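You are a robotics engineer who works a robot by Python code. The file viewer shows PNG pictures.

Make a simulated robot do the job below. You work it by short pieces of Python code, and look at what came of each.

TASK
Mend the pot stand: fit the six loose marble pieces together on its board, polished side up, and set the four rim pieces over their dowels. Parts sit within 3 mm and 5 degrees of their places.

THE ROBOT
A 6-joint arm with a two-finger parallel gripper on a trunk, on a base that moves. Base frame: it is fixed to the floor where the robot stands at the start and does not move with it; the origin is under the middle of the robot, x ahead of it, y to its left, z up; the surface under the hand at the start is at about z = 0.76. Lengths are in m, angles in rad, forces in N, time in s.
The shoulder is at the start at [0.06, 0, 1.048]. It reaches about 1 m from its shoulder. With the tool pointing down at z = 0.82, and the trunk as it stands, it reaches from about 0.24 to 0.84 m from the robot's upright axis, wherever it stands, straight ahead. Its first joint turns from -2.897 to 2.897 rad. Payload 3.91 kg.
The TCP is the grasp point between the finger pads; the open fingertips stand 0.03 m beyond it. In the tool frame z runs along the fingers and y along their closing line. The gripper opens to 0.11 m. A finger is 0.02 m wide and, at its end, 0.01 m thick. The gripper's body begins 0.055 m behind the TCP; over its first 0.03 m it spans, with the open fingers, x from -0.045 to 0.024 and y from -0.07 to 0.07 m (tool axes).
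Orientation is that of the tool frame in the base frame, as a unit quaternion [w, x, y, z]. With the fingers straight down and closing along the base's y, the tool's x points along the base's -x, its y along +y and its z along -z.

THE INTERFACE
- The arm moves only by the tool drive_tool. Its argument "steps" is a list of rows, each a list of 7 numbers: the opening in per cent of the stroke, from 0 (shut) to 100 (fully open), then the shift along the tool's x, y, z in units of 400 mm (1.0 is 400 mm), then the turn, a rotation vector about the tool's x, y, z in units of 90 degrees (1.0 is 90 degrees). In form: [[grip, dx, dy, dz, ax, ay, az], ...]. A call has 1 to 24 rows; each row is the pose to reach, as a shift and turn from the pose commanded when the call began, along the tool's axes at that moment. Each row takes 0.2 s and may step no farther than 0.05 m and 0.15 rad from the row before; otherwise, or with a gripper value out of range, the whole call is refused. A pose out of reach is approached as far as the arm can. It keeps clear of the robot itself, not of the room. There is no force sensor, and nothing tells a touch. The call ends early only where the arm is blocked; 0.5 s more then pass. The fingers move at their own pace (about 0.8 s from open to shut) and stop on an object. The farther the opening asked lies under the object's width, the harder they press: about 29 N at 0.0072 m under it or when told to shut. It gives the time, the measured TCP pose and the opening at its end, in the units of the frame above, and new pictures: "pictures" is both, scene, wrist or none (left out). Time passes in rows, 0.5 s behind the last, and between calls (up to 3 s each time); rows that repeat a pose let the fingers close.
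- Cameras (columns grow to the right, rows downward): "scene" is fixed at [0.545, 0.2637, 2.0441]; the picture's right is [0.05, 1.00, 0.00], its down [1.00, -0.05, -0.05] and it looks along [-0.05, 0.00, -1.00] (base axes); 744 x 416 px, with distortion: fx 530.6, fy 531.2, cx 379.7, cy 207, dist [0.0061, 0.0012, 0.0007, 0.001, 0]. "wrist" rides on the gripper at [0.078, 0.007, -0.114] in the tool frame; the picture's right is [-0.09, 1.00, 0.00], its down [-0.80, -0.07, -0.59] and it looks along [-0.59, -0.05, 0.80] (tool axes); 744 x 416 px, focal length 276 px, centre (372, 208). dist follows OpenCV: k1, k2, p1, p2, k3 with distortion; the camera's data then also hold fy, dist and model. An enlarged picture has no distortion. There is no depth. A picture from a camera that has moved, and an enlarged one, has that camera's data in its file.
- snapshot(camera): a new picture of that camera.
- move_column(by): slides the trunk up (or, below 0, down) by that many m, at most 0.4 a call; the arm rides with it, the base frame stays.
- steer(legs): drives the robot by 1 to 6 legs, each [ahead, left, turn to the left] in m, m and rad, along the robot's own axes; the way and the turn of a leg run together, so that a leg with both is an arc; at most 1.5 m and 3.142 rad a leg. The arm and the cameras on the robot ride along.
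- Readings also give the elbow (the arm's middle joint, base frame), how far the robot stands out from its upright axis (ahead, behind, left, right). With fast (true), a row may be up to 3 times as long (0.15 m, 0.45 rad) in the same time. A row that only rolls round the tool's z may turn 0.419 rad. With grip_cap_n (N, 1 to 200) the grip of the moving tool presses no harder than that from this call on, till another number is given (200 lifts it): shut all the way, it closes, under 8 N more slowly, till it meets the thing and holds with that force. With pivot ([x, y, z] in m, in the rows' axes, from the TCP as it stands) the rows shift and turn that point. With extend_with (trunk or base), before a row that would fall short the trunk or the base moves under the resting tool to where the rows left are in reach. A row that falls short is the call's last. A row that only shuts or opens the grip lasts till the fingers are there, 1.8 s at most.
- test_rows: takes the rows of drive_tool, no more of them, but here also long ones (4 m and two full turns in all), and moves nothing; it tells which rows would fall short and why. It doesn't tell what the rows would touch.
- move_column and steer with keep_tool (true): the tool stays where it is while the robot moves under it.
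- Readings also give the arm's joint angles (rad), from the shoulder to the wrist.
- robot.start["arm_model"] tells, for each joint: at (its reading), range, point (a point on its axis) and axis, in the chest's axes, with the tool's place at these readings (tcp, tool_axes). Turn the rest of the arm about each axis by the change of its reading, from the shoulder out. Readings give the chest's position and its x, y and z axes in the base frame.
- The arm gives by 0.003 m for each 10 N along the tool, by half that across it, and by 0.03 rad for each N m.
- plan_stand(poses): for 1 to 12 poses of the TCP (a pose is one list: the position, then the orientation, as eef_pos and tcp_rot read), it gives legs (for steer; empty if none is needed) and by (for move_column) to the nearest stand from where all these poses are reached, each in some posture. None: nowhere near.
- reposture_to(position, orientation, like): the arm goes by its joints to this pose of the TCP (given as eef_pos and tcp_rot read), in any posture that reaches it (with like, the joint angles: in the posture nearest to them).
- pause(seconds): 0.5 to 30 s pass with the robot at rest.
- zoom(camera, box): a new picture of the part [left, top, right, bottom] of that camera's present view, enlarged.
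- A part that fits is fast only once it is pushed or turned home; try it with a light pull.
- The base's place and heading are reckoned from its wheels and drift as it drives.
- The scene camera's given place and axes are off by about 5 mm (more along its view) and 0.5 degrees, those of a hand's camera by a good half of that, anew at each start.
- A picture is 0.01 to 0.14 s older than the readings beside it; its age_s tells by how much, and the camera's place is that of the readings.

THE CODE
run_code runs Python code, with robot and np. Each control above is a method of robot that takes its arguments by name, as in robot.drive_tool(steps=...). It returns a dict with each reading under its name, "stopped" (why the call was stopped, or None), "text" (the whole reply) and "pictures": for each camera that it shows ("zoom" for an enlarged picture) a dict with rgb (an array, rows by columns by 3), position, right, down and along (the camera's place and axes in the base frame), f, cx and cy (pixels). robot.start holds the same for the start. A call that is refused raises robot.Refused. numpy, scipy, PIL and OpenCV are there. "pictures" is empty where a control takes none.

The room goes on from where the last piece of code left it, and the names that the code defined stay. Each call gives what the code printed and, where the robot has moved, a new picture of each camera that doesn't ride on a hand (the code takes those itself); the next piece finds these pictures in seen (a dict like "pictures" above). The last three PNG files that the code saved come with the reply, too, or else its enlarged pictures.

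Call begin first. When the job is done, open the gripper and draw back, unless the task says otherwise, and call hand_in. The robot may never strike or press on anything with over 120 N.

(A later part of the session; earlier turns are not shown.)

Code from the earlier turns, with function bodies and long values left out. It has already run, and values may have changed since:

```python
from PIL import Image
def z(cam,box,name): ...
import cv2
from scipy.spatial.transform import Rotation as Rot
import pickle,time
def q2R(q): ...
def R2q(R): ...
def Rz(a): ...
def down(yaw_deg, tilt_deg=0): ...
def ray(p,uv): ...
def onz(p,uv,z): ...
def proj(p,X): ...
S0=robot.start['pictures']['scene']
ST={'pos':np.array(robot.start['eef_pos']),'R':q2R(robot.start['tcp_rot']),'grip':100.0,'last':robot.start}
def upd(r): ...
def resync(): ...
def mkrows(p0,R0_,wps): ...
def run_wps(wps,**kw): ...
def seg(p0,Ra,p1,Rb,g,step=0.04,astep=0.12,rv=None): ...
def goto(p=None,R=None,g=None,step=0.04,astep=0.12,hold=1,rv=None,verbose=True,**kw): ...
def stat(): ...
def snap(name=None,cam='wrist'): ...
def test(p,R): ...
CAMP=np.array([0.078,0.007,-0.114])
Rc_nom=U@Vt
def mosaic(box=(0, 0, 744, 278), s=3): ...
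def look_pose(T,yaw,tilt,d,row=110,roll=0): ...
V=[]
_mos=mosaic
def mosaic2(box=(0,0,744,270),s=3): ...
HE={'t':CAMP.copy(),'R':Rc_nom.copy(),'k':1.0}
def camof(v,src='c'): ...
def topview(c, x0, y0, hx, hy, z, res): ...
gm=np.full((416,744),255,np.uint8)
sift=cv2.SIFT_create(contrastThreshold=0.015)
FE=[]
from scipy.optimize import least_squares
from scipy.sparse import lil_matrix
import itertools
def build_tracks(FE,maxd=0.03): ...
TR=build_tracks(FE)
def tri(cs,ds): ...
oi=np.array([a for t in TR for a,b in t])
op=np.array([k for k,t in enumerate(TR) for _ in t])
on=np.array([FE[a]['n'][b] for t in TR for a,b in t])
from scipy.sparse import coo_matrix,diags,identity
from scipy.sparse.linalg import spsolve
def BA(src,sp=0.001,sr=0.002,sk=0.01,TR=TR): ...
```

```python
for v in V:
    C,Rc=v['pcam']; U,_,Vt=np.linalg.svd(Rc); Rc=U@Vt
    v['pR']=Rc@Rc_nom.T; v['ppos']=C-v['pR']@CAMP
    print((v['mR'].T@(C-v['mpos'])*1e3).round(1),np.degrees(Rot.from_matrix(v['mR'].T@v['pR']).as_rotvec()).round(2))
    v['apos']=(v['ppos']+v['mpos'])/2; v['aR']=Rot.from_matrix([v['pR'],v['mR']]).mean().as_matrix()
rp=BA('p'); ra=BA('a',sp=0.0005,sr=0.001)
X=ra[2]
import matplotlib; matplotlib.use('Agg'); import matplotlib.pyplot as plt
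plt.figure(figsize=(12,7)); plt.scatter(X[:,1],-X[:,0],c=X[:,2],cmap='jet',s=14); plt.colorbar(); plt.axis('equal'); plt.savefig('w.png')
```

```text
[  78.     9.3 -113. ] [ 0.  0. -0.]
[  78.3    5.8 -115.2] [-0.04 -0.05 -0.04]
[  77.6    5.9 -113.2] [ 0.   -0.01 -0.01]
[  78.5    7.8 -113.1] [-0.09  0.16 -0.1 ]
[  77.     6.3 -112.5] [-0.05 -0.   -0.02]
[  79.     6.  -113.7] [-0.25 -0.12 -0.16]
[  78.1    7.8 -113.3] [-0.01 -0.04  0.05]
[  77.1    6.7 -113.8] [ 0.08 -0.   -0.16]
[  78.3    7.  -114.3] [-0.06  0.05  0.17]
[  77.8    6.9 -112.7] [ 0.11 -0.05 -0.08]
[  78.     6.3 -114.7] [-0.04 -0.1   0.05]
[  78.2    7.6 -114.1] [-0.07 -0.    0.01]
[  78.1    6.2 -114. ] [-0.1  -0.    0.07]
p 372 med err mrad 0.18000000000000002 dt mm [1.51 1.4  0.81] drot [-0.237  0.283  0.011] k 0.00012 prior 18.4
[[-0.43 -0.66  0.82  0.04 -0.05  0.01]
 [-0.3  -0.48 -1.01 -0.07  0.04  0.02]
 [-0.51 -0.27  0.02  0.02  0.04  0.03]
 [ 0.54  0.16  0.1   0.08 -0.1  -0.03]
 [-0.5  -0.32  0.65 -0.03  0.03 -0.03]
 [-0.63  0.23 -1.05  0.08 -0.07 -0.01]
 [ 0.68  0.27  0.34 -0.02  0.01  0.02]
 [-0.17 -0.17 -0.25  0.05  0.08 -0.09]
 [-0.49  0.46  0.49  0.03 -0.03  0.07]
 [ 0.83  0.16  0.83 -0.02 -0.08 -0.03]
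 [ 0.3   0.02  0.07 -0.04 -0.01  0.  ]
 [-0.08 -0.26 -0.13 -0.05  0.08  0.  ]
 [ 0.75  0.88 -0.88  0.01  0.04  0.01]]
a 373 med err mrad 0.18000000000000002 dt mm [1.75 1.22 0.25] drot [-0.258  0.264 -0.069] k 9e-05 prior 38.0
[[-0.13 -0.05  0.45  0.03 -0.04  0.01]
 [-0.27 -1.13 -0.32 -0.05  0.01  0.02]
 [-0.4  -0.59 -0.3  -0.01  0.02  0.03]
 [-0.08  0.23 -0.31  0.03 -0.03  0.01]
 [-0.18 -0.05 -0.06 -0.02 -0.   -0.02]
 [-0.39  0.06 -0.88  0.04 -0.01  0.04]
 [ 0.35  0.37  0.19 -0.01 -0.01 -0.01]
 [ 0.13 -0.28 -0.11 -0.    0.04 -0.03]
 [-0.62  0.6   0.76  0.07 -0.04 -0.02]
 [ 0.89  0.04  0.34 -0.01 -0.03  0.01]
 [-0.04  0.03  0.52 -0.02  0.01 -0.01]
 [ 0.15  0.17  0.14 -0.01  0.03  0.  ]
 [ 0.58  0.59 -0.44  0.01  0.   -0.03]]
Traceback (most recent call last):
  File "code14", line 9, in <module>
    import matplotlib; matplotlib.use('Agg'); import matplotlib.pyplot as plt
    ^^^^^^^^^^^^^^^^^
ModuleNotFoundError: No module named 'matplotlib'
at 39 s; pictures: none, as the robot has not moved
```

```python
g,dp,X=ra
HE['t']=CAMP+g[:3]; HE['R']=Rot.from_rotvec(g[3:6]).as_matrix()@Rc_nom; HE['k']=1.0
for v,d in zip(V,dp):
    v['bpos']=v['apos']+d[:3]; v['bR']=Rot.from_rotvec(d[3:]).as_matrix()@v['aR']
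def camof(v,src=None):
    src=src or ('b' if 'bpos' in v else 'a')
    P,R=v[src+'pos'],v[src+'R']
    Rc=R@HE['R']; return dict(position=P+R@HE['t'],right=Rc[:,0],down=Rc[:,1],along=Rc[:,2],f=v['f'],cx=v['cx'],cy=v['cy'],rgb=v['rgb'])
Gr=Rot.from_matrix([v['bR']@v['cR'].T for v in V]).mean(); print(np.degrees(Gr.as_rotvec()))
Gt=np.mean([v['bpos']-Gr.apply(v['cpos']) for v in V],0)
print(np.array([np.r_[(v['bpos']-Gr.apply(v['cpos'])-Gt)*1e3,np.degrees(Rot.from_matrix(v['bR']@(Gr.as_matrix()@v['cR']).T).as_rotvec())] for v in V]).round(2))
ST['pos']=Gr.apply(ST['pos'])+Gt; ST['R']=Gr.as_matrix()@ST['R']
for k,(x,y,r_) in dict(F=(0.73,-0.052,0.03),C=(0.617,0.203,0.025),H=(0.713,0.456,0.025),A=(0.401,0.013,0.025),B=(0.387,0.219,0.025),board=(0.66,-0.026,0.12)).items():
    m=np.hypot(X[:,0]-x,X[:,1]-y)<r_; print(k,np.sort(X[m,2]).round(4))
tv=[topview(camof(V[i]),0.674,-0.026,0.13,0.13,0.795,0.0005) for i in (0,1,3,8,9,12)]
Image.fromarray(np.vstack([np.hstack(tv[:3]),np.hstack(tv[3:])])).save('w.png')
```

```text
[ 0.1234594  -0.00509693 -0.01444802]
[[-2.91 -0.27 -0.9   0.25 -0.15 -0.21]
 [-0.66 -0.47  1.49  0.2  -0.12 -0.17]
 [-0.14  0.79 -0.18 -0.04  0.08 -0.08]
 [ 0.21  1.71 -0.5  -0.08 -0.04  0.1 ]
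 [-0.01  0.59 -0.61 -0.13  0.11 -0.01]
 [-1.43 -0.12 -0.28 -0.16  0.1   0.04]
 [-1.43  0.28  0.58 -0.05  0.08  0.21]
 [ 0.18 -0.53  0.87 -0.17  0.11 -0.05]
 [ 1.95  0.4   0.33  0.07  0.18 -0.12]
 [ 1.38 -0.93  0.24  0.06 -0.13 -0.02]
 [ 1.11 -0.32  0.27 -0.03 -0.09  0.19]
 [ 2.58 -0.68 -1.16  0.   -0.03 -0.03]
 [-0.85 -0.46 -0.15  0.07 -0.12  0.15]]
F []
C [0.7707 0.7708 0.7711 0.7713 0.7713 0.7714 0.7714 0.7714 0.7714 0.7715 0.7715 0.7715 0.7715 0.7715 0.7715 0.7715 0.7715 0.7715 0.7715 0.7715 0.7715
 0.7715 0.7715 0.7715 0.7715 0.7715 0.7715 0.7715 0.7715 0.7715 0.7715 0.7715 0.7715 0.7715 0.7715 0.7716 0.7716 0.7716 0.7716 0.7716 0.7716 0.7716
 0.7716 0.7716 0.7716 0.7716 0.7716 0.7716 0.7717 0.7718]
H [0.7713 0.7714 0.7714 0.7714 0.7715 0.7715 0.7715 0.7716 0.7716 0.7716 0.7716 0.7716 0.7716]
A [0.7711 0.7712 0.7713 0.7714 0.7714 0.7714 0.7714 0.7714 0.7714 0.7714 0.7715 0.7715 0.7715 0.7716 0.7721]
B [0.7714 0.7714 0.7714 0.7715]
board [0.752  0.8497]
at 39 s; pictures: w.png
```

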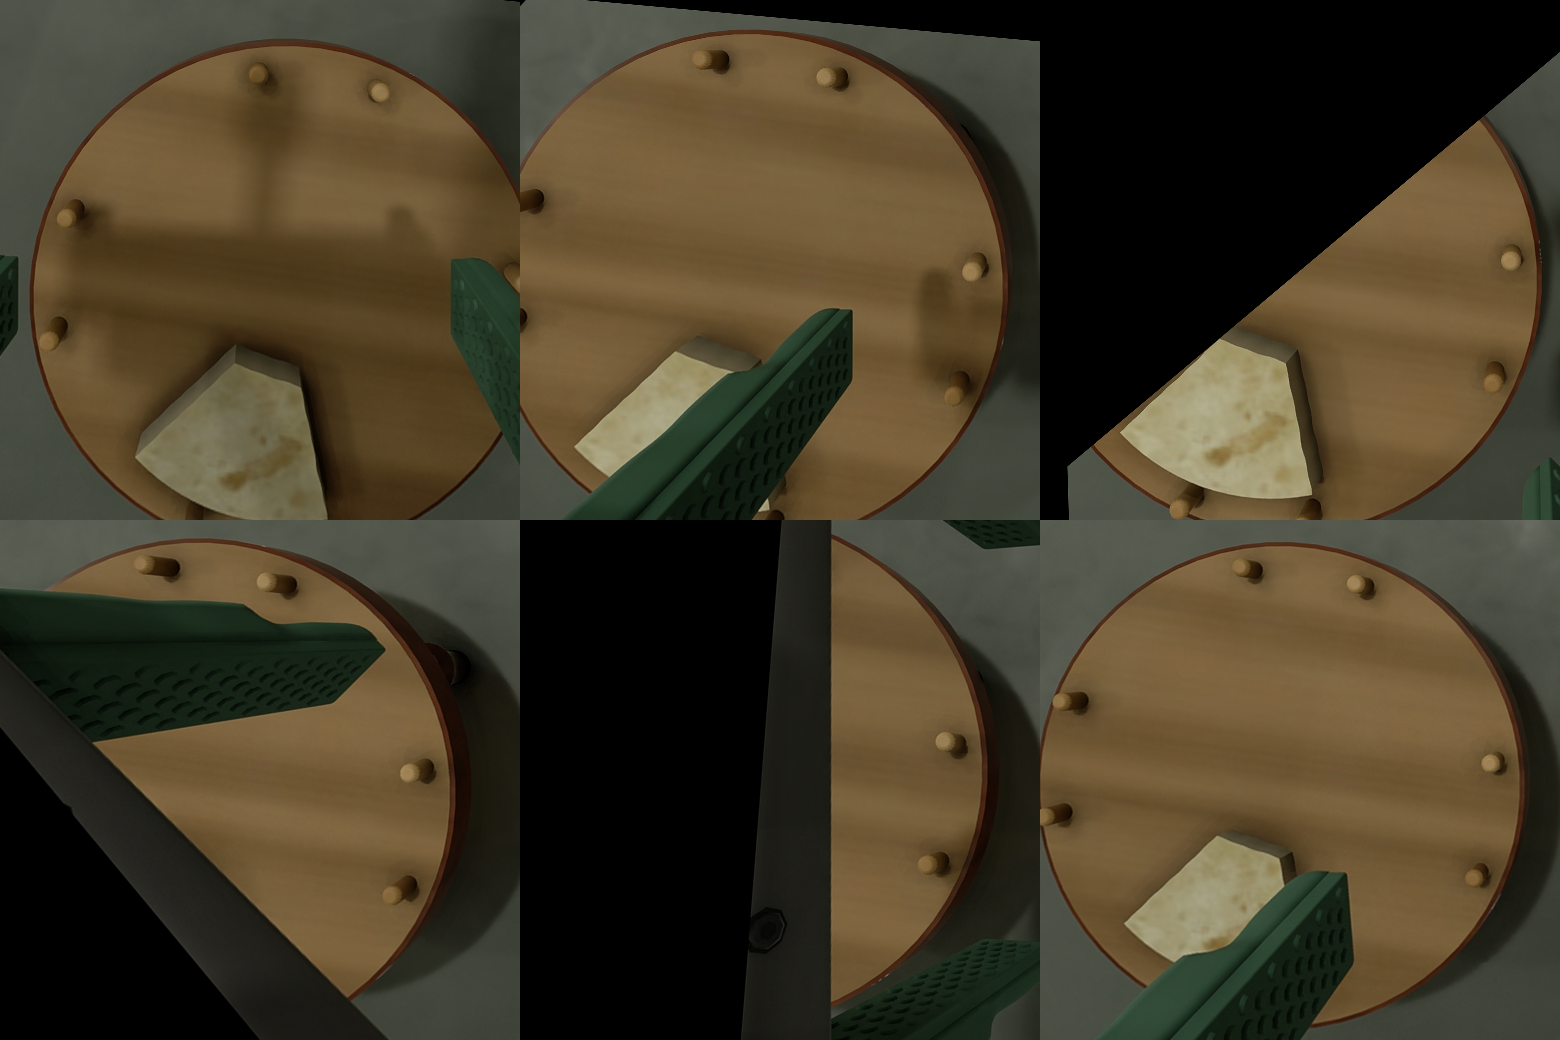

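```python
def tv2w(px,x0,y0,hx,hy,z,res): return np.array([x0-hx+px[1]*res,y0-hy+px[0]*res,z])
def tri_tv(obs):
    cs=[];ds=[]
    for i,px in obs:
        c=camof(V[i]); P=tv2w(px,0.674,-0.026,0.13,0.13,0.795,0.0005); cs.append(c['position']); ds.append(P-c['position'])
    X=tri(cs,ds); return X.round(4),[round(1e3*np.linalg.norm(np.cross(d/np.linalg.norm(d),X-c)),2) for c,d in zip(cs,ds)]
print('F outer left top',tri_tv([(0,(135,457)),(1,(54,446)),(3,(80,432)),(12,(85,403))]))
print('F inner right top',tri_tv([(0,(301,387)),(3,(246,363)),(12,(241,340))]))
print('F inner right bottom',tri_tv([(0,(299,367)),(3,(258,351)),(12,(252,333))]))
print('F inner left bottom',tri_tv([(0,(237,345)),(1,(179,337)),(12,(188,310))]))
print('dowel top',tri_tv([(0,(379,93)),(1,(305,77)),(8,(266,62)),(12,(316,64))]))
print('dowel top',tri_tv([(1,(452,271)),(3,(471,260)),(8,(409,253)),(9,(425,221)),(12,(451,243))]))
```

```text
F outer left top (array([ 0.7262, -0.0757,  0.8496]), [np.float64(0.04), np.float64(0.15), np.float64(0.1), np.float64(0.28)])
F inner right top (array([ 0.6992, -0.0092,  0.8483]), [np.float64(0.22), np.float64(0.43), np.float64(0.33)])
F inner right bottom (array([ 0.6992, -0.0093,  0.8372]), [np.float64(0.53), np.float64(0.29), np.float64(0.28)])
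F inner left bottom (array([ 0.6887, -0.0356,  0.8387]), [np.float64(0.49), np.float64(1.13), np.float64(1.4)])
dowel top (array([0.5802, 0.0228, 0.8476]), [np.float64(0.21), np.float64(0.23), np.float64(0.07), np.float64(0.37)])
dowel top (array([0.6575, 0.0816, 0.8485]), [np.float64(0.09), np.float64(0.18), np.float64(0.2), np.float64(0.12), np.float64(0.23)])
at 39 s; pictures: none, as the robot has not moved
```

```python
def view(box=(0,0,744,270),s=3):
    v=_mos(box,s); p=robot.snapshot(camera='wrist')['pictures']['wrist']
    Rc=np.c_[p['right'],p['down'],p['along']]; U,_,Vt=np.linalg.svd(Rc); Rc=U@Vt
    v['pR']=Rc@Rc_nom.T; v['ppos']=p['position']-v['pR']@CAMP
    v['apos']=(v['ppos']+v['mpos'])/2; v['aR']=Rot.from_matrix([v['pR'],v['mR']]).mean().as_matrix()
    return v
goto([0.55,0.52,1.08],down(45,0),hold=4)
O1=view(s=2); Image.fromarray(O1['rgb']).save('w.png')
tv=topview(camof(O1),0.58,0.62,0.36,0.32,0.76,0.0008); Image.fromarray(tv).save('w2.png')
```

```text
at [0.5496 0.5209 1.0801] err mm [-0.4  0.9  0.1] deg [-0.06 -0.15 -0.18] w 0.1099 q [-0.78  0.59  0.    1.26  0.    1.29  0.  ] t 41.8
at 42 s; pictures: scene, w.png, w2.png
```

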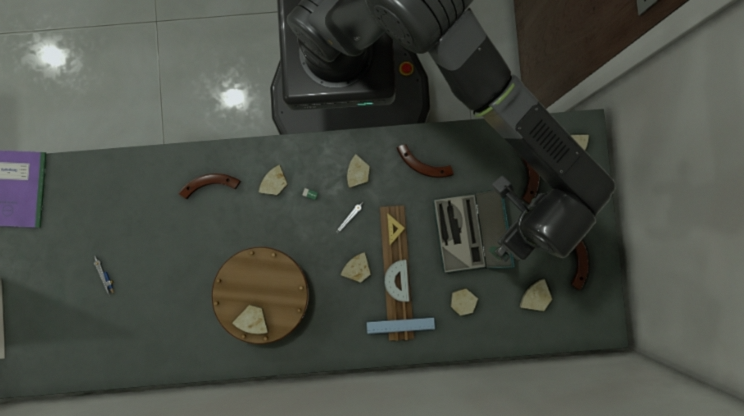

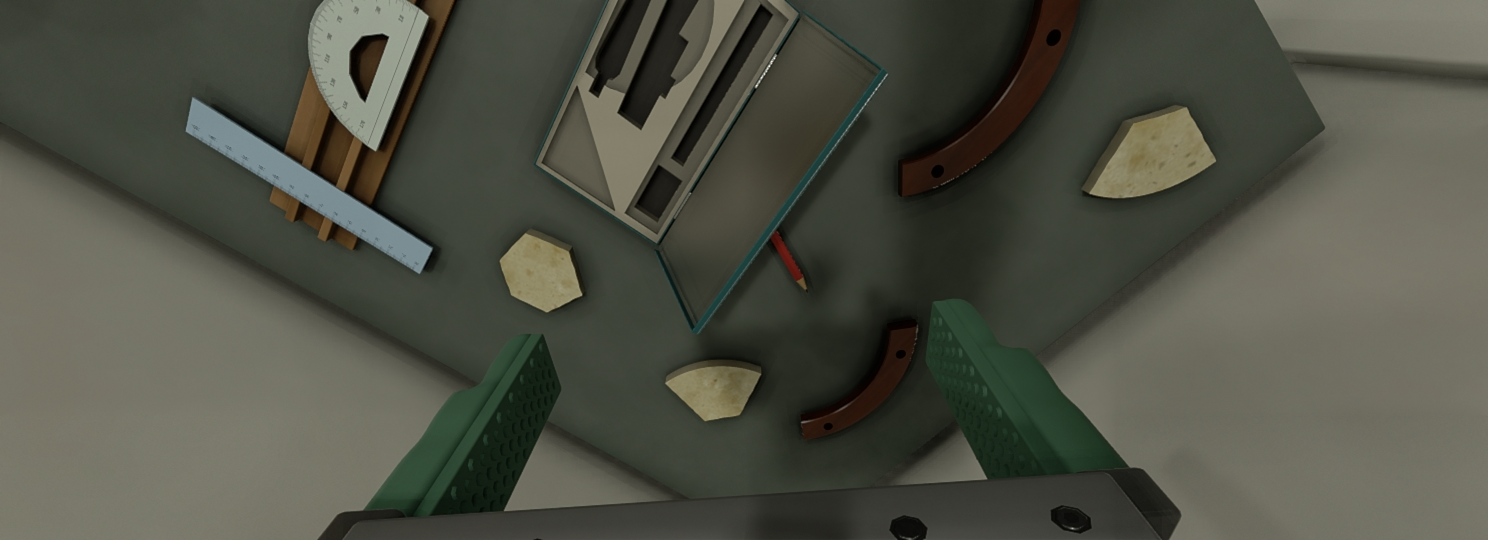

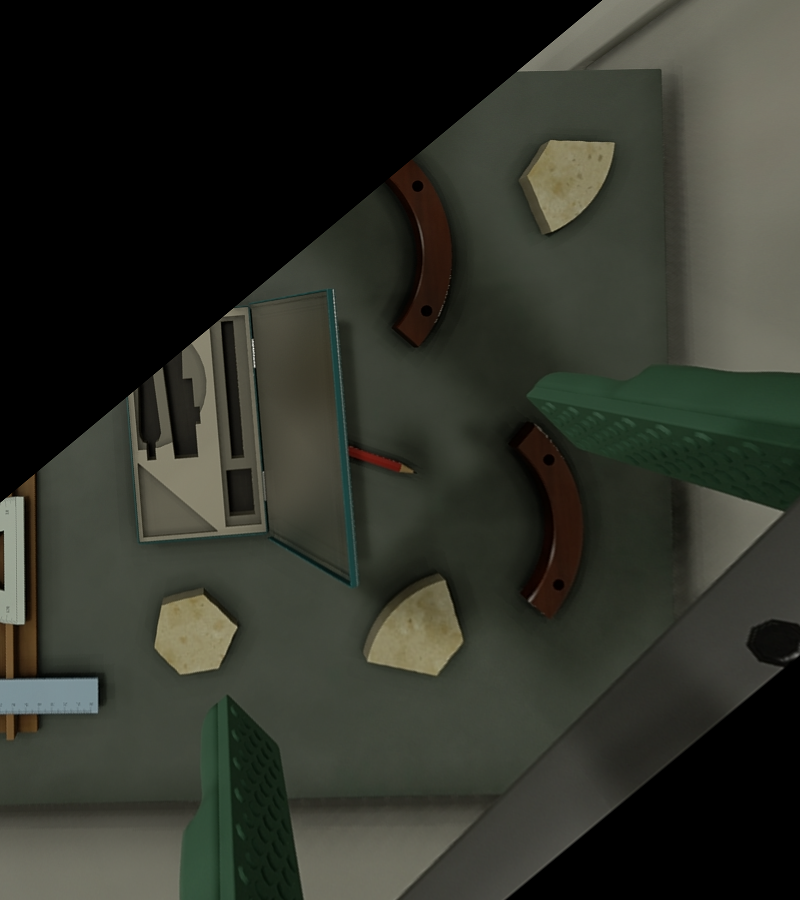

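```python
BASE=np.array([0.069,0.188])
def wallclear(P,R):
    P=np.array(P); pts=[P+R@np.array([x,y,z]) for x in(-0.05,0.03) for y in(-0.075,0.075) for z in(-0.055,-0.13)]
    pts+=[P+R@np.array([0.105,y,-0.125]) for y in(-0.025,0.03)]
    W=P-0.205*R[:,2]; d=W[:2]-BASE; d/=np.linalg.norm(d); l=np.array([-d[1],d[0]])
    pts+=[W+np.r_[a*d+b*l,0] for a in(0.05,) for b in(-0.05,0.105)]
    pts=np.array(pts)
    return round(float(min((0.870-0.02*pts[:,1]-pts[:,0]).min(),(0.829+0.021*(pts[:,0]-0.275)-pts[:,1]).min())),3)
c=camof(O1); 
for a,b in [((498,189),(887,73)),((516,266),(695,333))]:
    print('lid',tri([S0['position'],c['position']],[ray(S0,a)[0],ray(c,b)[0]]).round(3))
W0={'E':((0.362,0.752,0.7715),63,-10,0.25),'R3':((0.42,0.635,0.775),50,8,0.27),'R4':((0.63,0.745,0.775),60,-8,0.27),'D':((0.715,0.632,0.7715),35,0,0.27),'H':((0.72,0.455,0.7715),20,8,0.25),
 'R2':((0.39,0.375,0.775),20,10,0.25),'B':((0.392,0.218,0.7715),0,14,0.24),'C':((0.625,0.2,0.7715),0,14,0.25),'A':((0.405,0.012,0.7715),-20,14,0.24),'R1':((0.40,-0.142,0.775),-10,14,0.25)}
for k,a in W0.items():
    P,R=look_pose(*a); print(k,P.round(3),wallclear(P,R),end=' '); test(P,R)
```

```text
lid [ 0.373  0.774 -0.19 ]
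lid [0.625 0.55  0.899]
E [0.355 0.738 0.896] 0.023 every row is in reach
R3 [0.433 0.651 0.918] 0.055 every row is in reach
R4 [0.62  0.728 0.918] 0.022 every row is in reach
D [0.715 0.632 0.916] 0.059 every row is in reach
H [0.742 0.463 0.895] 0.027 every row is in reach
R2 [0.416 0.384 0.897] 0.32 every row is in reach
B [0.428 0.218 0.882] 0.335 every row is in reach
C [0.661 0.2   0.892] 0.105 every row is in reach
A [ 0.439 -0.001  0.882] 0.292 every row is in reach
R1 [ 0.435 -0.148  0.895] 0.283 every row is in reach
at 42 s; pictures: scene
```

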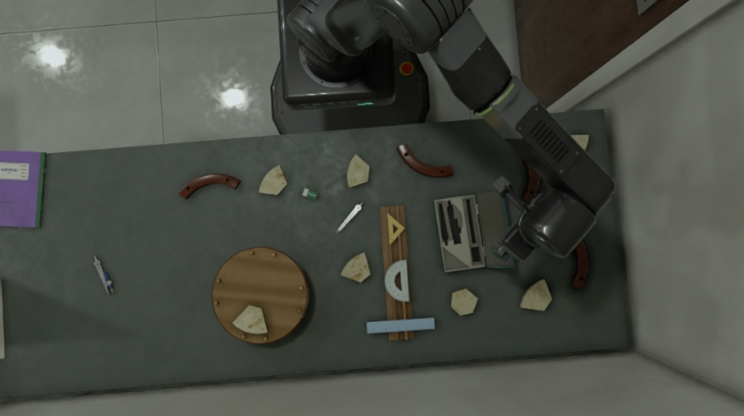

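```python
def travel(P,R,zsafe=0.98,hold=4,g=None,rv=None,verbose=True):
    P=np.array(P,float); g=ST['grip'] if g is None else g
    p0=ST['pos']; a=np.r_[p0[:2],max(p0[2],zsafe)]; b=np.r_[P[:2],max(P[2],zsafe)]
    w=[]
    if a[2]>p0[2]+1e-4: w+=seg(p0,ST['R'],a,ST['R'],ST['grip'],0.03); w+=[w[-1]]
    w+=seg(a,ST['R'],b,R,g,0.04,0.12,rv); w+=[w[-1]]
    if b[2]>P[2]+1e-4: w+=seg(b,R,P,R,g,0.03)
    w+=[w[-1]]*hold; run_wps(w)
    if verbose: stat()
W0['E']=((0.362,0.752,0.7715),63,-13,0.25); W0['R4']=((0.63,0.745,0.775),60,-11,0.27); W0['H']=((0.72,0.455,0.7715),20,3,0.25)
PV={}
for k in ['E','R3','R4','D','H']:
    P,R=look_pose(*W0[k]); travel(P,R); PV[k]=[view((279,6,465,214),4) if k[0]!='R' else view((248,0,496,230),3)]
tv=[topview(camof(PV[k][0]),*W0[k][0][:2],0.085,0.085,W0[k][0][2],0.0004) for k in PV]; tv.append(tv[0]*0)
Image.fromarray(np.vstack([np.hstack(tv[:3]),np.hstack(tv[3:])])).save('w.png')
```

```text
at [0.3512 0.7325 0.8942] err mm [-0.7  0.8 -0.6] deg [-0.17 -0.16 -0.19] w 0.1099 q [-1.31  0.86  0.    1.43 -0.09  0.63  0.28] t 45.7
at [0.4327 0.6515 0.917 ] err mm [ 0.2  1.  -1. ] deg [-0.19  0.01  0.06] w 0.1099 q [-1.09  0.88  0.    1.26  0.03  1.14  0.2 ] t 49.0
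at [0.6162 0.7192 0.9157] err mm [ 0.4 -2.  -1. ] deg [ 0.12  0.1  -0.37] w 0.1099 q [-0.9   1.08  0.    0.84  0.03  1.02 -0.15] t 53.2
at [0.716  0.6295 0.9165] err mm [ 1.3 -2.7  0.7] deg [ 0.   0.  -0.2] w 0.1099 q [-0.73  1.22  0.    0.56  0.    1.36  0.13] t 56.5
at [0.7317 0.4575 0.8947] err mm [ 0.2 -1.5 -1.5] deg [-0.16 -0.    0.29] w 0.1099 q [-0.51  1.08  0.    0.9   0.01  1.2   0.16] t 60.0
at 60 s; pictures: scene, w.png
```

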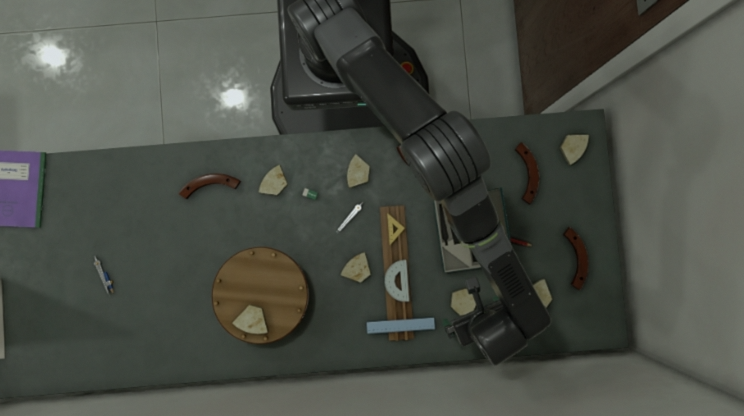

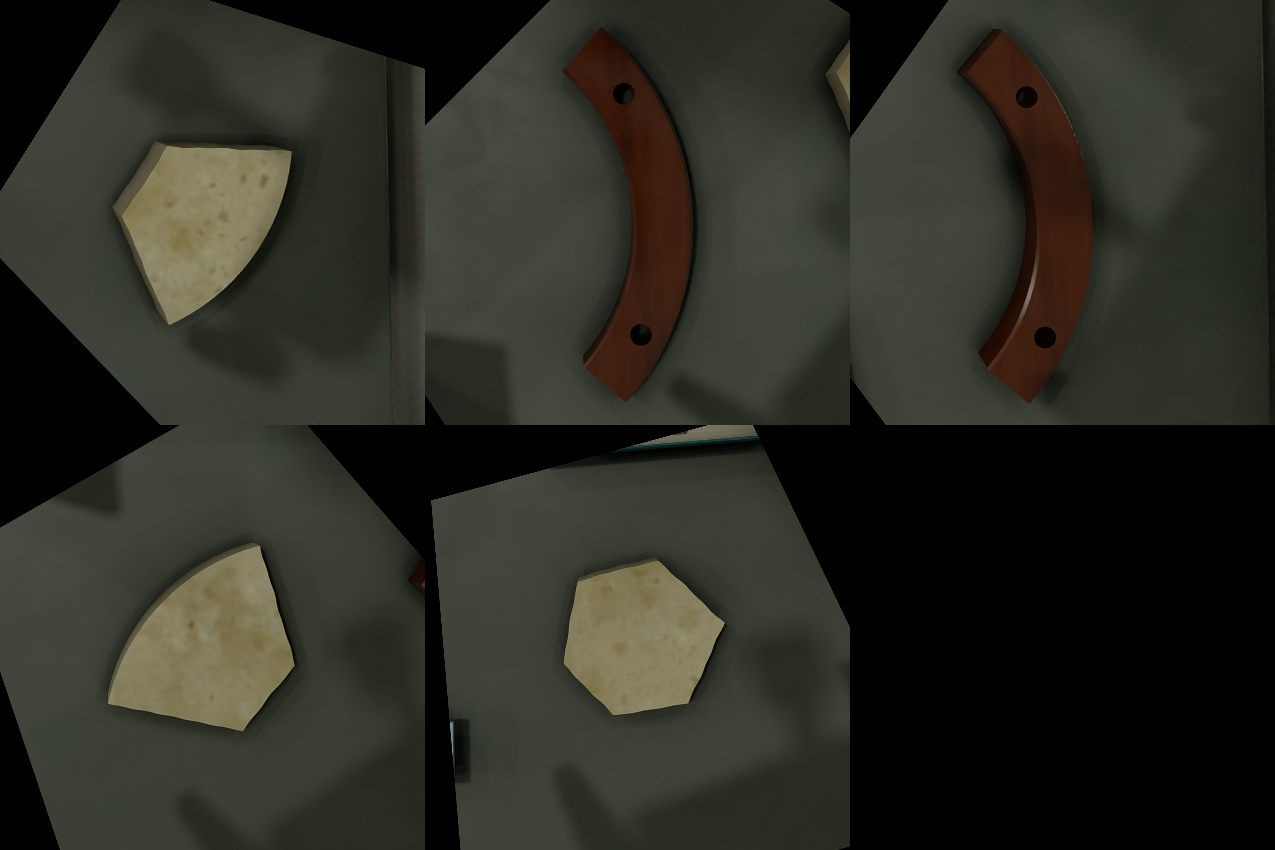

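```python
for k in ['R2','B','C','A','R1']:
    P,R=look_pose(*W0[k]); travel(P,R,zsafe=0.98 if k=='R2' else 0.93); PV[k]=[view((279,6,465,214),4) if k[0]!='R' else view((248,0,496,230),3)]
tv=[topview(camof(PV[k][0]),*W0[k][0][:2],0.085,0.085,W0[k][0][2],0.0004) for k in ['R2','B','C','A','R1']]; tv.append(tv[0]*0)
Image.fromarray(np.vstack([np.hstack(tv[:3]),np.hstack(tv[3:])])).save('w.png')
```

```text
at [0.4156 0.3856 0.8992] err mm [-0.1  1.4  1.9] deg [-0.2  -0.13 -0.09] w 0.1099 q [-0.74  0.62  0.    1.9   0.09  0.78  0.33] t 65.0
at [0.4265 0.2179 0.8819] err mm [-1.8  0.3  0.3] deg [ 0.24 -0.11  0.09] w 0.1099 q [-0.26  0.64  0.    2.    0.1   0.74  0.19] t 68.1
at [0.6601 0.2005 0.8921] err mm [-0.7  0.7  0.5] deg [ 0.24 -0.11  0.09] w 0.1099 q [-0.12  0.92  0.    1.27  0.04  1.18  0.11] t 72.0
at [ 0.4407 -0.0041  0.882 ] err mm [ 1.8 -3.3  0.4] deg [0.19 0.32 0.25] w 0.1099 q [ 0.38  0.72  0.    1.82 -0.01  0.85 -0.02] t 75.7
at [ 0.4328 -0.1522  0.8951] err mm [-2.4 -3.8 -0. ] deg [-0.16  0.19  0.08] w 0.1099 q [ 0.65  0.8   0.    1.58 -0.14  0.98 -0.39] t 79.0
at 79 s; pictures: scene, w.png
```

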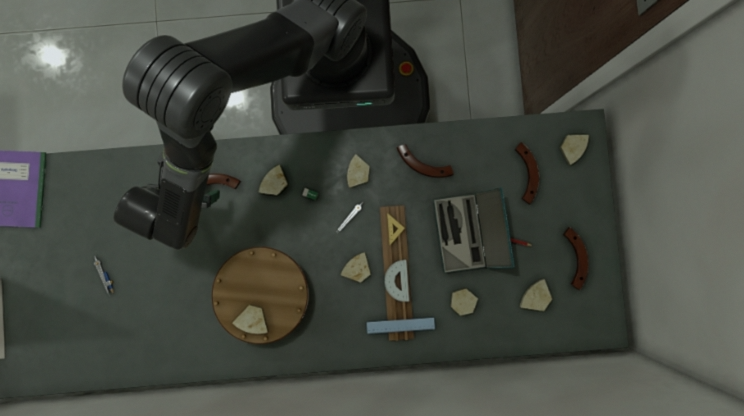

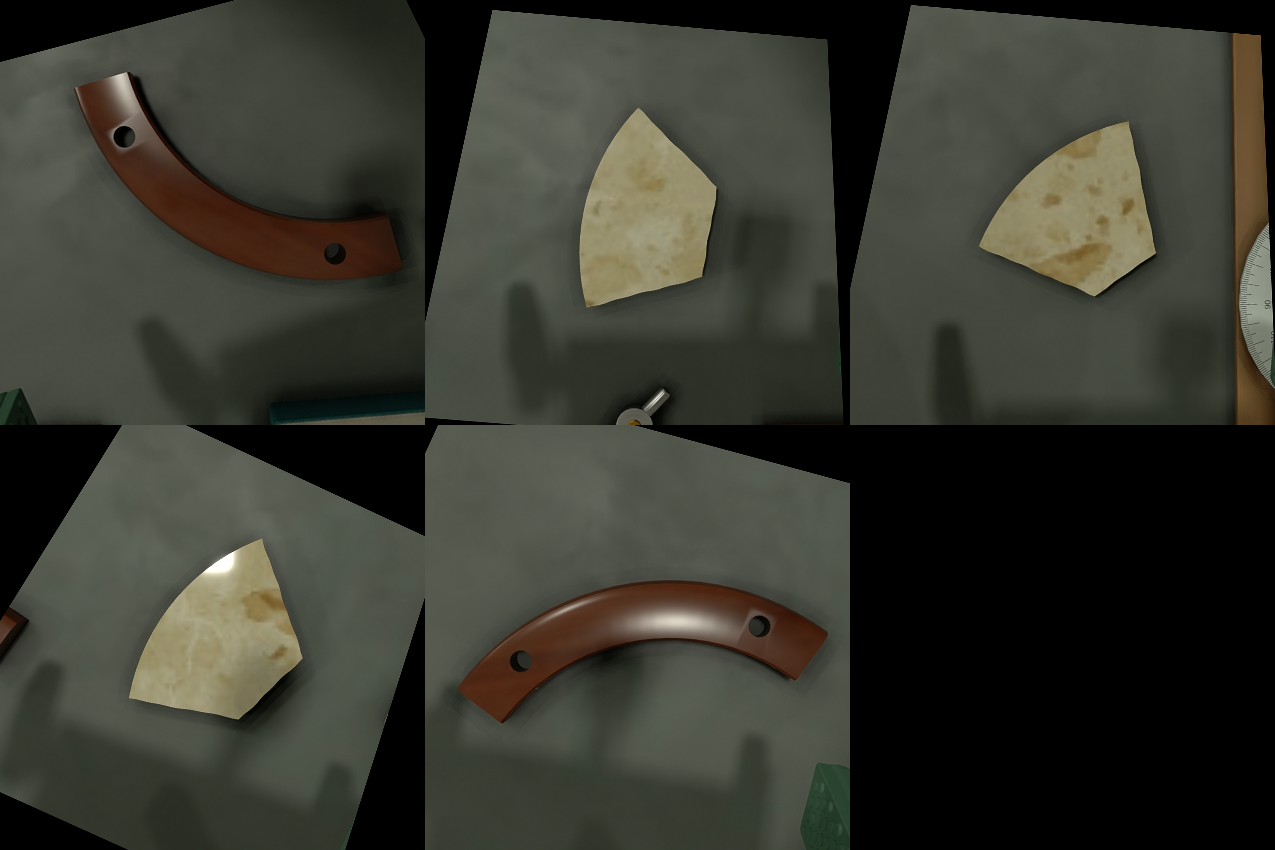

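```python
BV=[]
for a in [((0.685,-0.026,0.85),0,8,0.29,118),((0.685,-0.026,0.85),80,12,0.29,118),((0.685,-0.026,0.85),-100,12,0.29,118)]:
    P,R=look_pose(*a); print(wallclear(P,R)); 
    if a[1]==-100: travel(P,down(-10,12),zsafe=1.0,hold=0)
    travel(P,R,zsafe=1.0); BV.append(view((186,0,558,250),4))
tv=[topview(camof(v),0.68,-0.024,0.125,0.125,0.8497,0.0005) for v in BV]
Image.fromarray(np.hstack(tv)).save('w.png')
pickle.dump((V,PV,BV,HE),open('V.pkl','wb'))
```

```text
0.066
at [ 0.6933 -0.0232  1.0099] err mm [-1.2  1.2 -1.5] deg [ 0.11  0.14 -0.01] w 0.1099 q [ 0.25  0.86  0.    1.   -0.03  1.41 -0.23] t 83.0
0.095
at [ 0.6874 -0.0052  1.0111] err mm [0.3 0.1 0.7] deg [-0.06  0.07 -0.29] w 0.1099 q [ 0.16  0.78  0.    1.21 -0.23  1.17 -1.46] t 86.5
0.106
at [ 0.6853 -0.0468  1.01  ] err mm [ 2.4 -0.1 -0.4] deg [0.25 0.19 0.17] w 0.1099 q [ 0.29  0.9   0.    0.94 -0.02  1.51 -0.11] t 89.7
at [ 0.6828 -0.0478  1.0118] err mm [-0.1 -1.1  1.4] deg [-0.24  0.26 -0.01] w 0.1099 q [0.37 0.82 0.   1.04 0.21 1.33 1.32] t 93.6
at 94 s; pictures: scene, w.png
```

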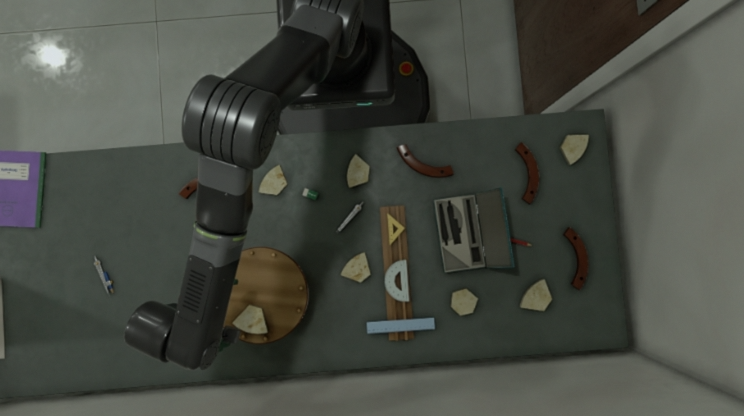

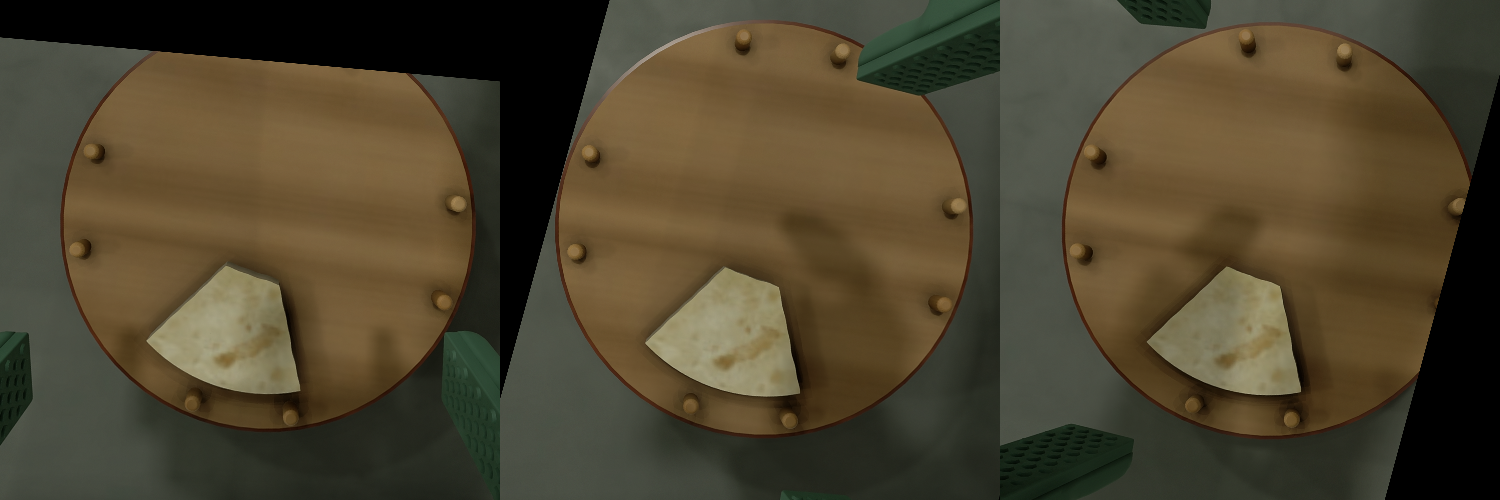

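```python
from scipy.ndimage import map_coordinates,gaussian_filter,gaussian_filter1d
ZT=0.7715; ZB=0.8497
def gray(c):
    if 'g' not in c: c['g']=gaussian_filter(c['rgb'].astype(np.float32)@np.array([0.5,0.45,0.05],np.float32),0.7)
    return c['g']
def samp(c,xy,z):
    sh=xy.shape[:-1]; P=np.c_[xy.reshape(-1,2),np.full(int(np.prod(sh)),z)]; uv=proj(c,P)-0.5
    return map_coordinates(gray(c),[uv[:,1],uv[:,0]],order=1,mode='nearest').reshape(sh)
def trace(c,base,nrm,z,rng=0.002,st=0.00005,pen=0.002):
    o=np.arange(-rng,rng+st/2,st); I=np.log(samp(c,base[:,None]+o[None,:,None]*nrm[:,None],z)+8)
    Il=np.exp(I); G=-gaussian_filter1d(Il,2.5,axis=1,order=1)/np.median(Il[:,:5])
    n,m=G.shape; G=G/np.percentile(G.max(1),60); C=-np.minimum(G,1.0); D=C[0].copy(); bk=[]
    T=pen*(np.arange(m)[:,None]-np.arange(m)[None])**2*5
    for i in range(1,n):
        M=D[None]+T; b=M.argmin(1); bk.append(b); D=M.min(1)+C[i]
    j=D.argmin(); path=[j]
    for b in bk[::-1]: j=b[j]; path.append(j)
    path=np.array(path[::-1]); off=[]
    for i,j in enumerate(path):
        a,b=max(j-5,0),min(j+6,m); w=np.maximum(G[i,a:b]-0.4*G[i,a:b].max(),1e-9); off.append((w*o[a:b]).sum()/w.sum())
    return base+np.array(off)[:,None]*nrm
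def area(P): return 0.5*np.sum(P[:,0]*np.roll(P[:,1],-1)-P[:,1]*np.roll(P[:,0],-1))
def edgebase(a,b,arc,ds=0.0005,mg=0.001):
    L=np.linalg.norm(b-a); t=(b-a)/L; n=np.array([t[1],-t[0]]); s=np.arange(mg,L-mg,ds)
    if not arc: return a+s[:,None]*t,np.tile(n,(len(s),1))
    Rr=0.085; ce=(a+b)/2-n*np.sqrt(Rr**2-L*L/4); h=np.sqrt(Rr**2-(s-L/2)**2); P=ce+(s-L/2)[:,None]*t+h[:,None]*n
    return P,(P-ce)/Rr
def lineint(P,Q):
    def L(P): m=P.mean(0); d=np.linalg.svd(P-m)[2][0]; return m,d
    a,d=L(P); b,e=L(Q); s=np.linalg.solve(np.c_[d,-e],b-a); return a+s[0]*d
def outline(c,cor,z,sector=True):
    cor=np.array(cor)
    if area(cor)<0: cor=cor[::-1]
    n=len(cor)
    if sector:
        k=np.argmax([np.linalg.norm(cor[(i+1)%n]-cor[i]) for i in range(n)]); cor=np.roll(cor,-k,0)   # edge0 = arc
    for it in range(2):
        E=[trace(c,*edgebase(cor[i],cor[(i+1)%n],sector and i==0),z,rng=0.0016 if it==0 else 0.0013) for i in range(n)]
        cor=np.array([lineint(E[i-1][-7:],E[i][:7]) for i in range(n)])
    return dict(cor=cor,E=E)
hc={'E':[(167,146),(292,151),(170,325),(122,215)],'D':[(260,121),(295,240),(243,306),(108,278)],'H':[(153,156),(232,136),(300,198),(263,279),(189,290),(139,238)],
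'B':[(213,108),(292,187),(277,277),(161,307)],'C':[(279,121),(306,254),(245,296),(129,246)],'A':[(262,114),(303,233),(239,294),(129,273)]}
OL={}; CAM={}
for k in hc:
    CAM[k]=camof(PV[k][0]); OL[k]=outline(CAM[k],[tv2w(p,*W0[k][0][:2],0.085,0.085,ZT,0.0004)[:2] for p in hc[k]],ZT,k!='H')
CAM['F']=camof(BV[2]); OL['F']=outline(CAM['F'],[tv2w(p,0.68,-0.024,0.125,0.125,ZB,0.0005)[:2] for p in [(147,342),(227,266),(280,286),(301,392)]],ZB)
def circfit(P):
    A=np.c_[2*P,np.ones(len(P))]; s=np.linalg.lstsq(A,(P**2).sum(1),rcond=None)[0]; c=s[:2]; r=np.sqrt(s[2]+c@c); return c,r,np.std(np.linalg.norm(P-c,axis=1)-r)
def draw(img,P,x0,y0,hx,hy,res,col=(255,0,0),closed=False,dots=False):
    px=np.c_[(P[:,1]-y0+hy)/res-.5,(P[:,0]-x0+hx)/res-.5]
    if dots:
        for q in px: cv2.circle(img,tuple(int(a) for a in np.round(q*16)),12,col,-1,cv2.LINE_AA,4)
    else: cv2.polylines(img,[np.round(px*16).astype(np.int32)],closed,col,1,cv2.LINE_AA,4)
T=[]
for k,o in OL.items():
    n=len(o['cor']); L=[np.linalg.norm(o['cor'][(i+1)%n]-o['cor'][i])*1e3 for i in range(n)]
    print(k,np.round(L,2),'' if k=='H' else np.round(np.r_[circfit(o['E'][0])[0],circfit(o['E'][0])[1:]],4))
    m=o['cor'].mean(0); im=topview(CAM[k],*m,0.052,0.052,ZB if k=='F' else ZT,0.00025); im=np.clip(im*1.3,0,255).astype(np.uint8)
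    for e in o['E']: draw(im,e[::3],*m,0.052,0.052,0.00025,dots=True)
    draw(im,o['cor'],*m,0.052,0.052,0.00025,(0,0,255),dots=True); cv2.putText(im,k,(10,30),0,1,(255,255,255),2); T.append(im)
T.append(T[0]*0); Image.fromarray(np.vstack([np.hstack(T[:4]),np.hstack(T[4:])])).save('w.png')
```

```text
E [85.32 49.96 33.56 47.49] [0.3308 0.7005 0.0835 0.    ]
D [87.87 55.32 33.54 49.98] [0.7595 0.672  0.0839 0.    ]
H [28.56 30.38 35.5  36.57 33.54 33.1 ] 
B [82.72 47.73 36.23 44.67] [0.4083 0.2787 0.0839 0.    ]
C [77.97 50.42 30.25 53.99] [0.6701 0.2437 0.0834 0.    ]
A [83.13 44.62 35.64 50.6 ] [0.4439 0.0612 0.0839 0.    ]
F [81.44 54.02 28.39 55.32] [ 0.6692 -0.0146  0.0834  0.    ]
at 94 s; pictures: w.png
```

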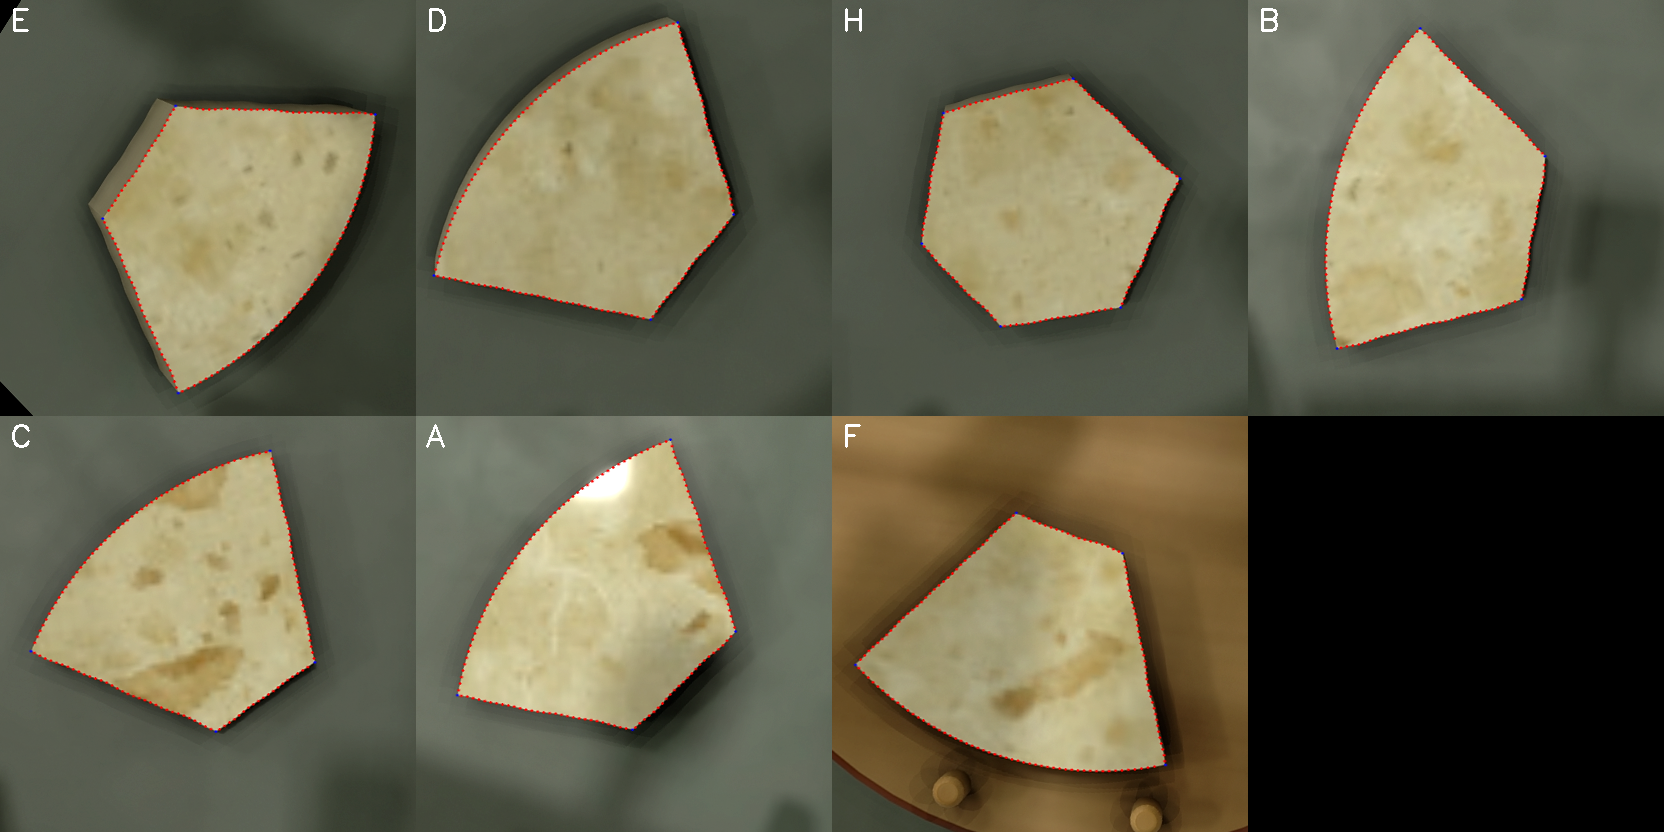

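```python
def R2(a): return np.array([[np.cos(a),-np.sin(a)],[np.sin(a),np.cos(a)]])
def ap(T,P): return np.asarray(P)@R2(T[2]).T+T[:2]
def rigid(P,Q):
    p,q=P.mean(0),Q.mean(0); H=(P-p).T@(Q-q); a=np.arctan2(H[0,1]-H[1,0],H[0,0]+H[1,1]); return np.r_[q-R2(a)@p,a]
def inv(T): return np.r_[-R2(-T[2])@T[:2],-T[2]]
def mul(A,B): return np.r_[ap(A,B[:2]),A[2]+B[2]]
# piece-local models: origin at the corner mean, x toward the arc's middle
M={}; T0={}
for k,o in OL.items():
    m=o['cor'].mean(0); d=(o['cor'][0]+o['cor'][1])/2-m; T0[k]=np.r_[m,np.arctan2(d[1],d[0])]; Ti=inv(T0[k])
    M[k]=dict(cor=ap(Ti,o['cor']),E=[ap(Ti,e) for e in o['E']])
order=['F','C','A','B','E','D']
def sdist(P,Q):
    # signed distance of points P outside of edge Q (ccw edge)
    t=Q[-1]-Q[0]; t=t/np.linalg.norm(t); n=np.array([t[1],-t[0]]); return P@n-np.interp(P@t,Q@t,Q@n)
TG={'F':T0['F'].copy()}
for a,b in zip(order[:-1],order[1:]): TG[b]=rigid(M[b]['cor'][[0,3]],ap(TG[a],M[a]['cor'][[1,2]]))
TG['H']=rigid(M['H']['cor'][[0,1]],ap(TG['F'],M['F']['cor'][[3,2]]))
mv=order[1:]+['H']
def res(x,show=False):
    T={'F':TG['F']}; T.update({k:x[3*i:3*i+3] for i,k in enumerate(mv)}); O=x[18:20]; Rr=x[20]; gap=x[21]; r=[]
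    for i,a in enumerate(order):
        b=order[(i+1)%6]
        d1=sdist(ap(T[b],M[b]['E'][3][3:-3]),ap(T[a],M[a]['E'][1])); d2=sdist(ap(T['H'],M['H']['E'][i][3:-3]),ap(T[a],M[a]['E'][2])); d3=np.linalg.norm(ap(T[a],M[a]['E'][0])-O,axis=1)-Rr
        r+=[d1-gap,d2-gap,d3]
        if show: print(a,b,'side gap %.2f sd %.2f | hex gap %.2f sd %.2f | arc %.2f sd %.2f'%tuple(1e3*np.array([d1.mean(),d1.std(),d2.mean(),d2.std(),d3.mean(),d3.std()])))
    return np.concatenate(r)*1e3
s=least_squares(res,np.r_[np.concatenate([TG[k] for k in mv]),0.6692,-0.0146,0.0837,0.0007],x_scale=[1e-3,1e-3,0.02]*6+[1e-3]*4); res(s.x,True)
for i,k in enumerate(mv): TG[k]=s.x[3*i:3*i+3]
O=s.x[18:20]; print('O',O,'R',s.x[20],'gap',s.x[21])
for k in TG: print(k,TG[k][:2].round(4),'ang',np.degrees(TG[k][2]).round(1)%360,'from',T0[k][:2].round(4),np.degrees(T0[k][2]).round(1)%360)
c=camof(BV[2]); res_=0.00025
im=topview(c,*O,0.112,0.112,ZB,res_)
for k in mv:
    Ti=mul(T0[k],inv(TG[k])); H_=im.shape[0]; xs=O[0]-0.112+(np.arange(H_)+.5)*res_; ys=O[1]-0.112+(np.arange(H_)+.5)*res_
    XX,YY=np.meshgrid(xs,ys,indexing='ij'); P=ap(Ti,np.c_[XX.ravel(),YY.ravel()]); uv=(proj(CAM[k],np.c_[P,np.full(len(P),ZT)])-.5).astype(np.float32)
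    w=cv2.remap(CAM[k]['rgb'],uv[:,0].reshape(H_,H_),uv[:,1].reshape(H_,H_),cv2.INTER_LINEAR)
    pl=ap(TG[k],np.vstack([np.vstack([M[k]['cor'][i],e]) for i,e in enumerate(M[k]['E'])])); mk=np.zeros((H_,H_),np.uint8)
    cv2.fillPoly(mk,[np.round(np.c_[(pl[:,1]-ys[0])/res_,(pl[:,0]-xs[0])/res_]).astype(np.int32)],1); im[mk>0]=w[mk>0]
    cv2.putText(im,k,(int((TG[k][1]-ys[0])/res_),int((TG[k][0]-xs[0])/res_)),0,1,(0,0,0),2)
Image.fromarray(np.clip(im*1.3,0,255).astype(np.uint8)).save('w.png')
```

```text
F C side gap 0.68 sd 0.04 | hex gap 0.65 sd 0.03 | arc -0.00 sd 0.02
C A side gap 0.68 sd 0.02 | hex gap 0.75 sd 0.04 | arc -0.04 sd 0.02
A B side gap 0.68 sd 0.03 | hex gap 0.59 sd 0.03 | arc 0.03 sd 0.03
B E side gap 0.68 sd 0.03 | hex gap 0.62 sd 0.02 | arc 0.02 sd 0.02
E D side gap 0.69 sd 0.02 | hex gap 0.76 sd 0.04 | arc -0.04 sd 0.02
D F side gap 0.68 sd 0.05 | hex gap 0.56 sd 0.03 | arc 0.03 sd 0.02
O [ 0.66896177 -0.01456714] R 0.08365714714664214 gap 0.0006697936141830663
F [ 0.7158 -0.0296] ang 342.1 from [ 0.7158 -0.0296] 342.1
C [0.7076 0.0184] ang 37.9 from [0.6318 0.2107] 218.2
A [0.6608 0.0369] ang 94.1 from [0.4114 0.0202] 226.7
B [0.6202 0.0058] ang 157.7 from [0.3949 0.2273] 255.8
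E [ 0.6283 -0.0458] ang 219.8 from [0.3608 0.7419] 56.4
D [ 0.6771 -0.0628] ang 283.9 from [0.7246 0.6374] 229.1
H [ 0.6665 -0.0129] ang 340.0 from [0.7215 0.4551] 314.3
at 94 s; pictures: w.png
```

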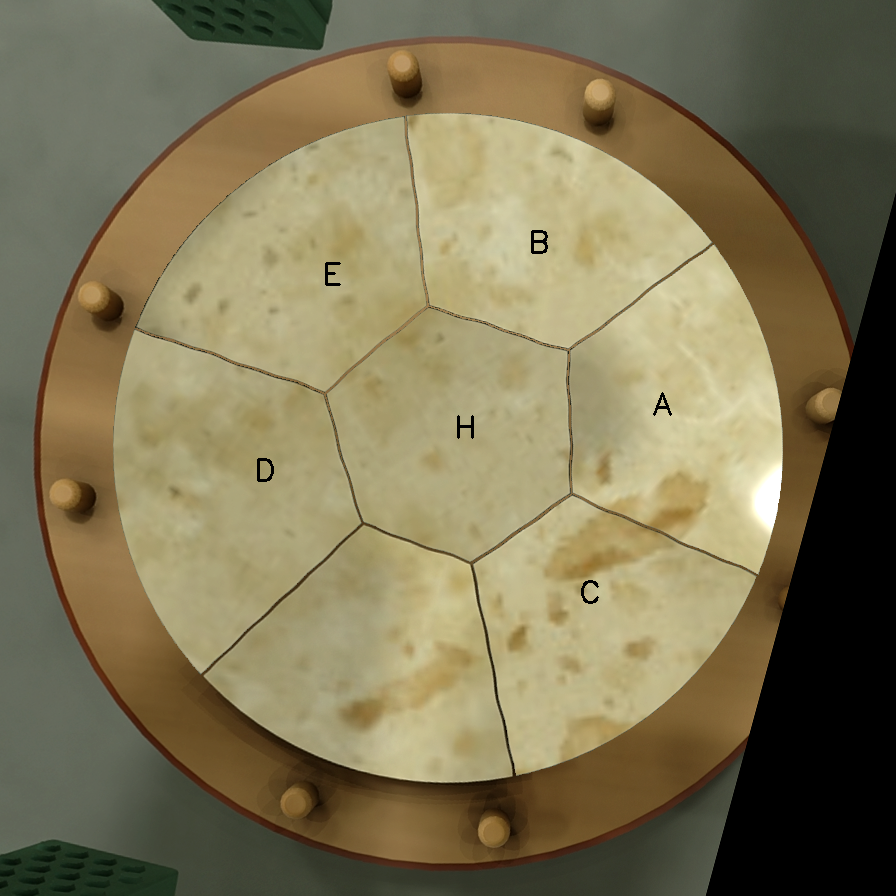

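```python
def vplane(c,uvs):
    d=ray(c,uvs)[:,:2]; d/=np.linalg.norm(d,axis=1,keepdims=True); print(np.degrees(np.arctan2(d[:,1],d[:,0])).round(2)); return c['position'][:2],d.mean(0)
a=z('scene',[500,0,744,137],'z1.png')
b=z('scene',[560,313,744,416],'z2.png')
Image.fromarray(np.clip(O1['rgb'][0:200,1150:]*1.6,0,255).astype(np.uint8)).resize((1014,600)).save('z3.png')
```

```text
(417, 744, 3) {'position': array([0.545 , 0.2637, 2.0441]), 'right': array([0.0505, 0.9987, 0.    ]), 'down': array([ 0.9973, -0.0504, -0.0536]), 'along': array([-0.0535,  0.0027, -0.9986]), 'f': 1617.1, 'cx': -363.4, 'cy': 629.5, 'age_s': 0.026}
(417, 744, 3) {'position': array([0.545 , 0.2637, 2.0441]), 'right': array([0.0505, 0.9987, 0.    ]), 'down': array([ 0.9973, -0.0504, -0.0536]), 'along': array([-0.0535,  0.0027, -0.9986]), 'f': 2150.1, 'cx': -725.9, 'cy': -426.3, 'age_s': 0.026}
at 94 s; pictures: z1.png, z2.png, z3.png
```

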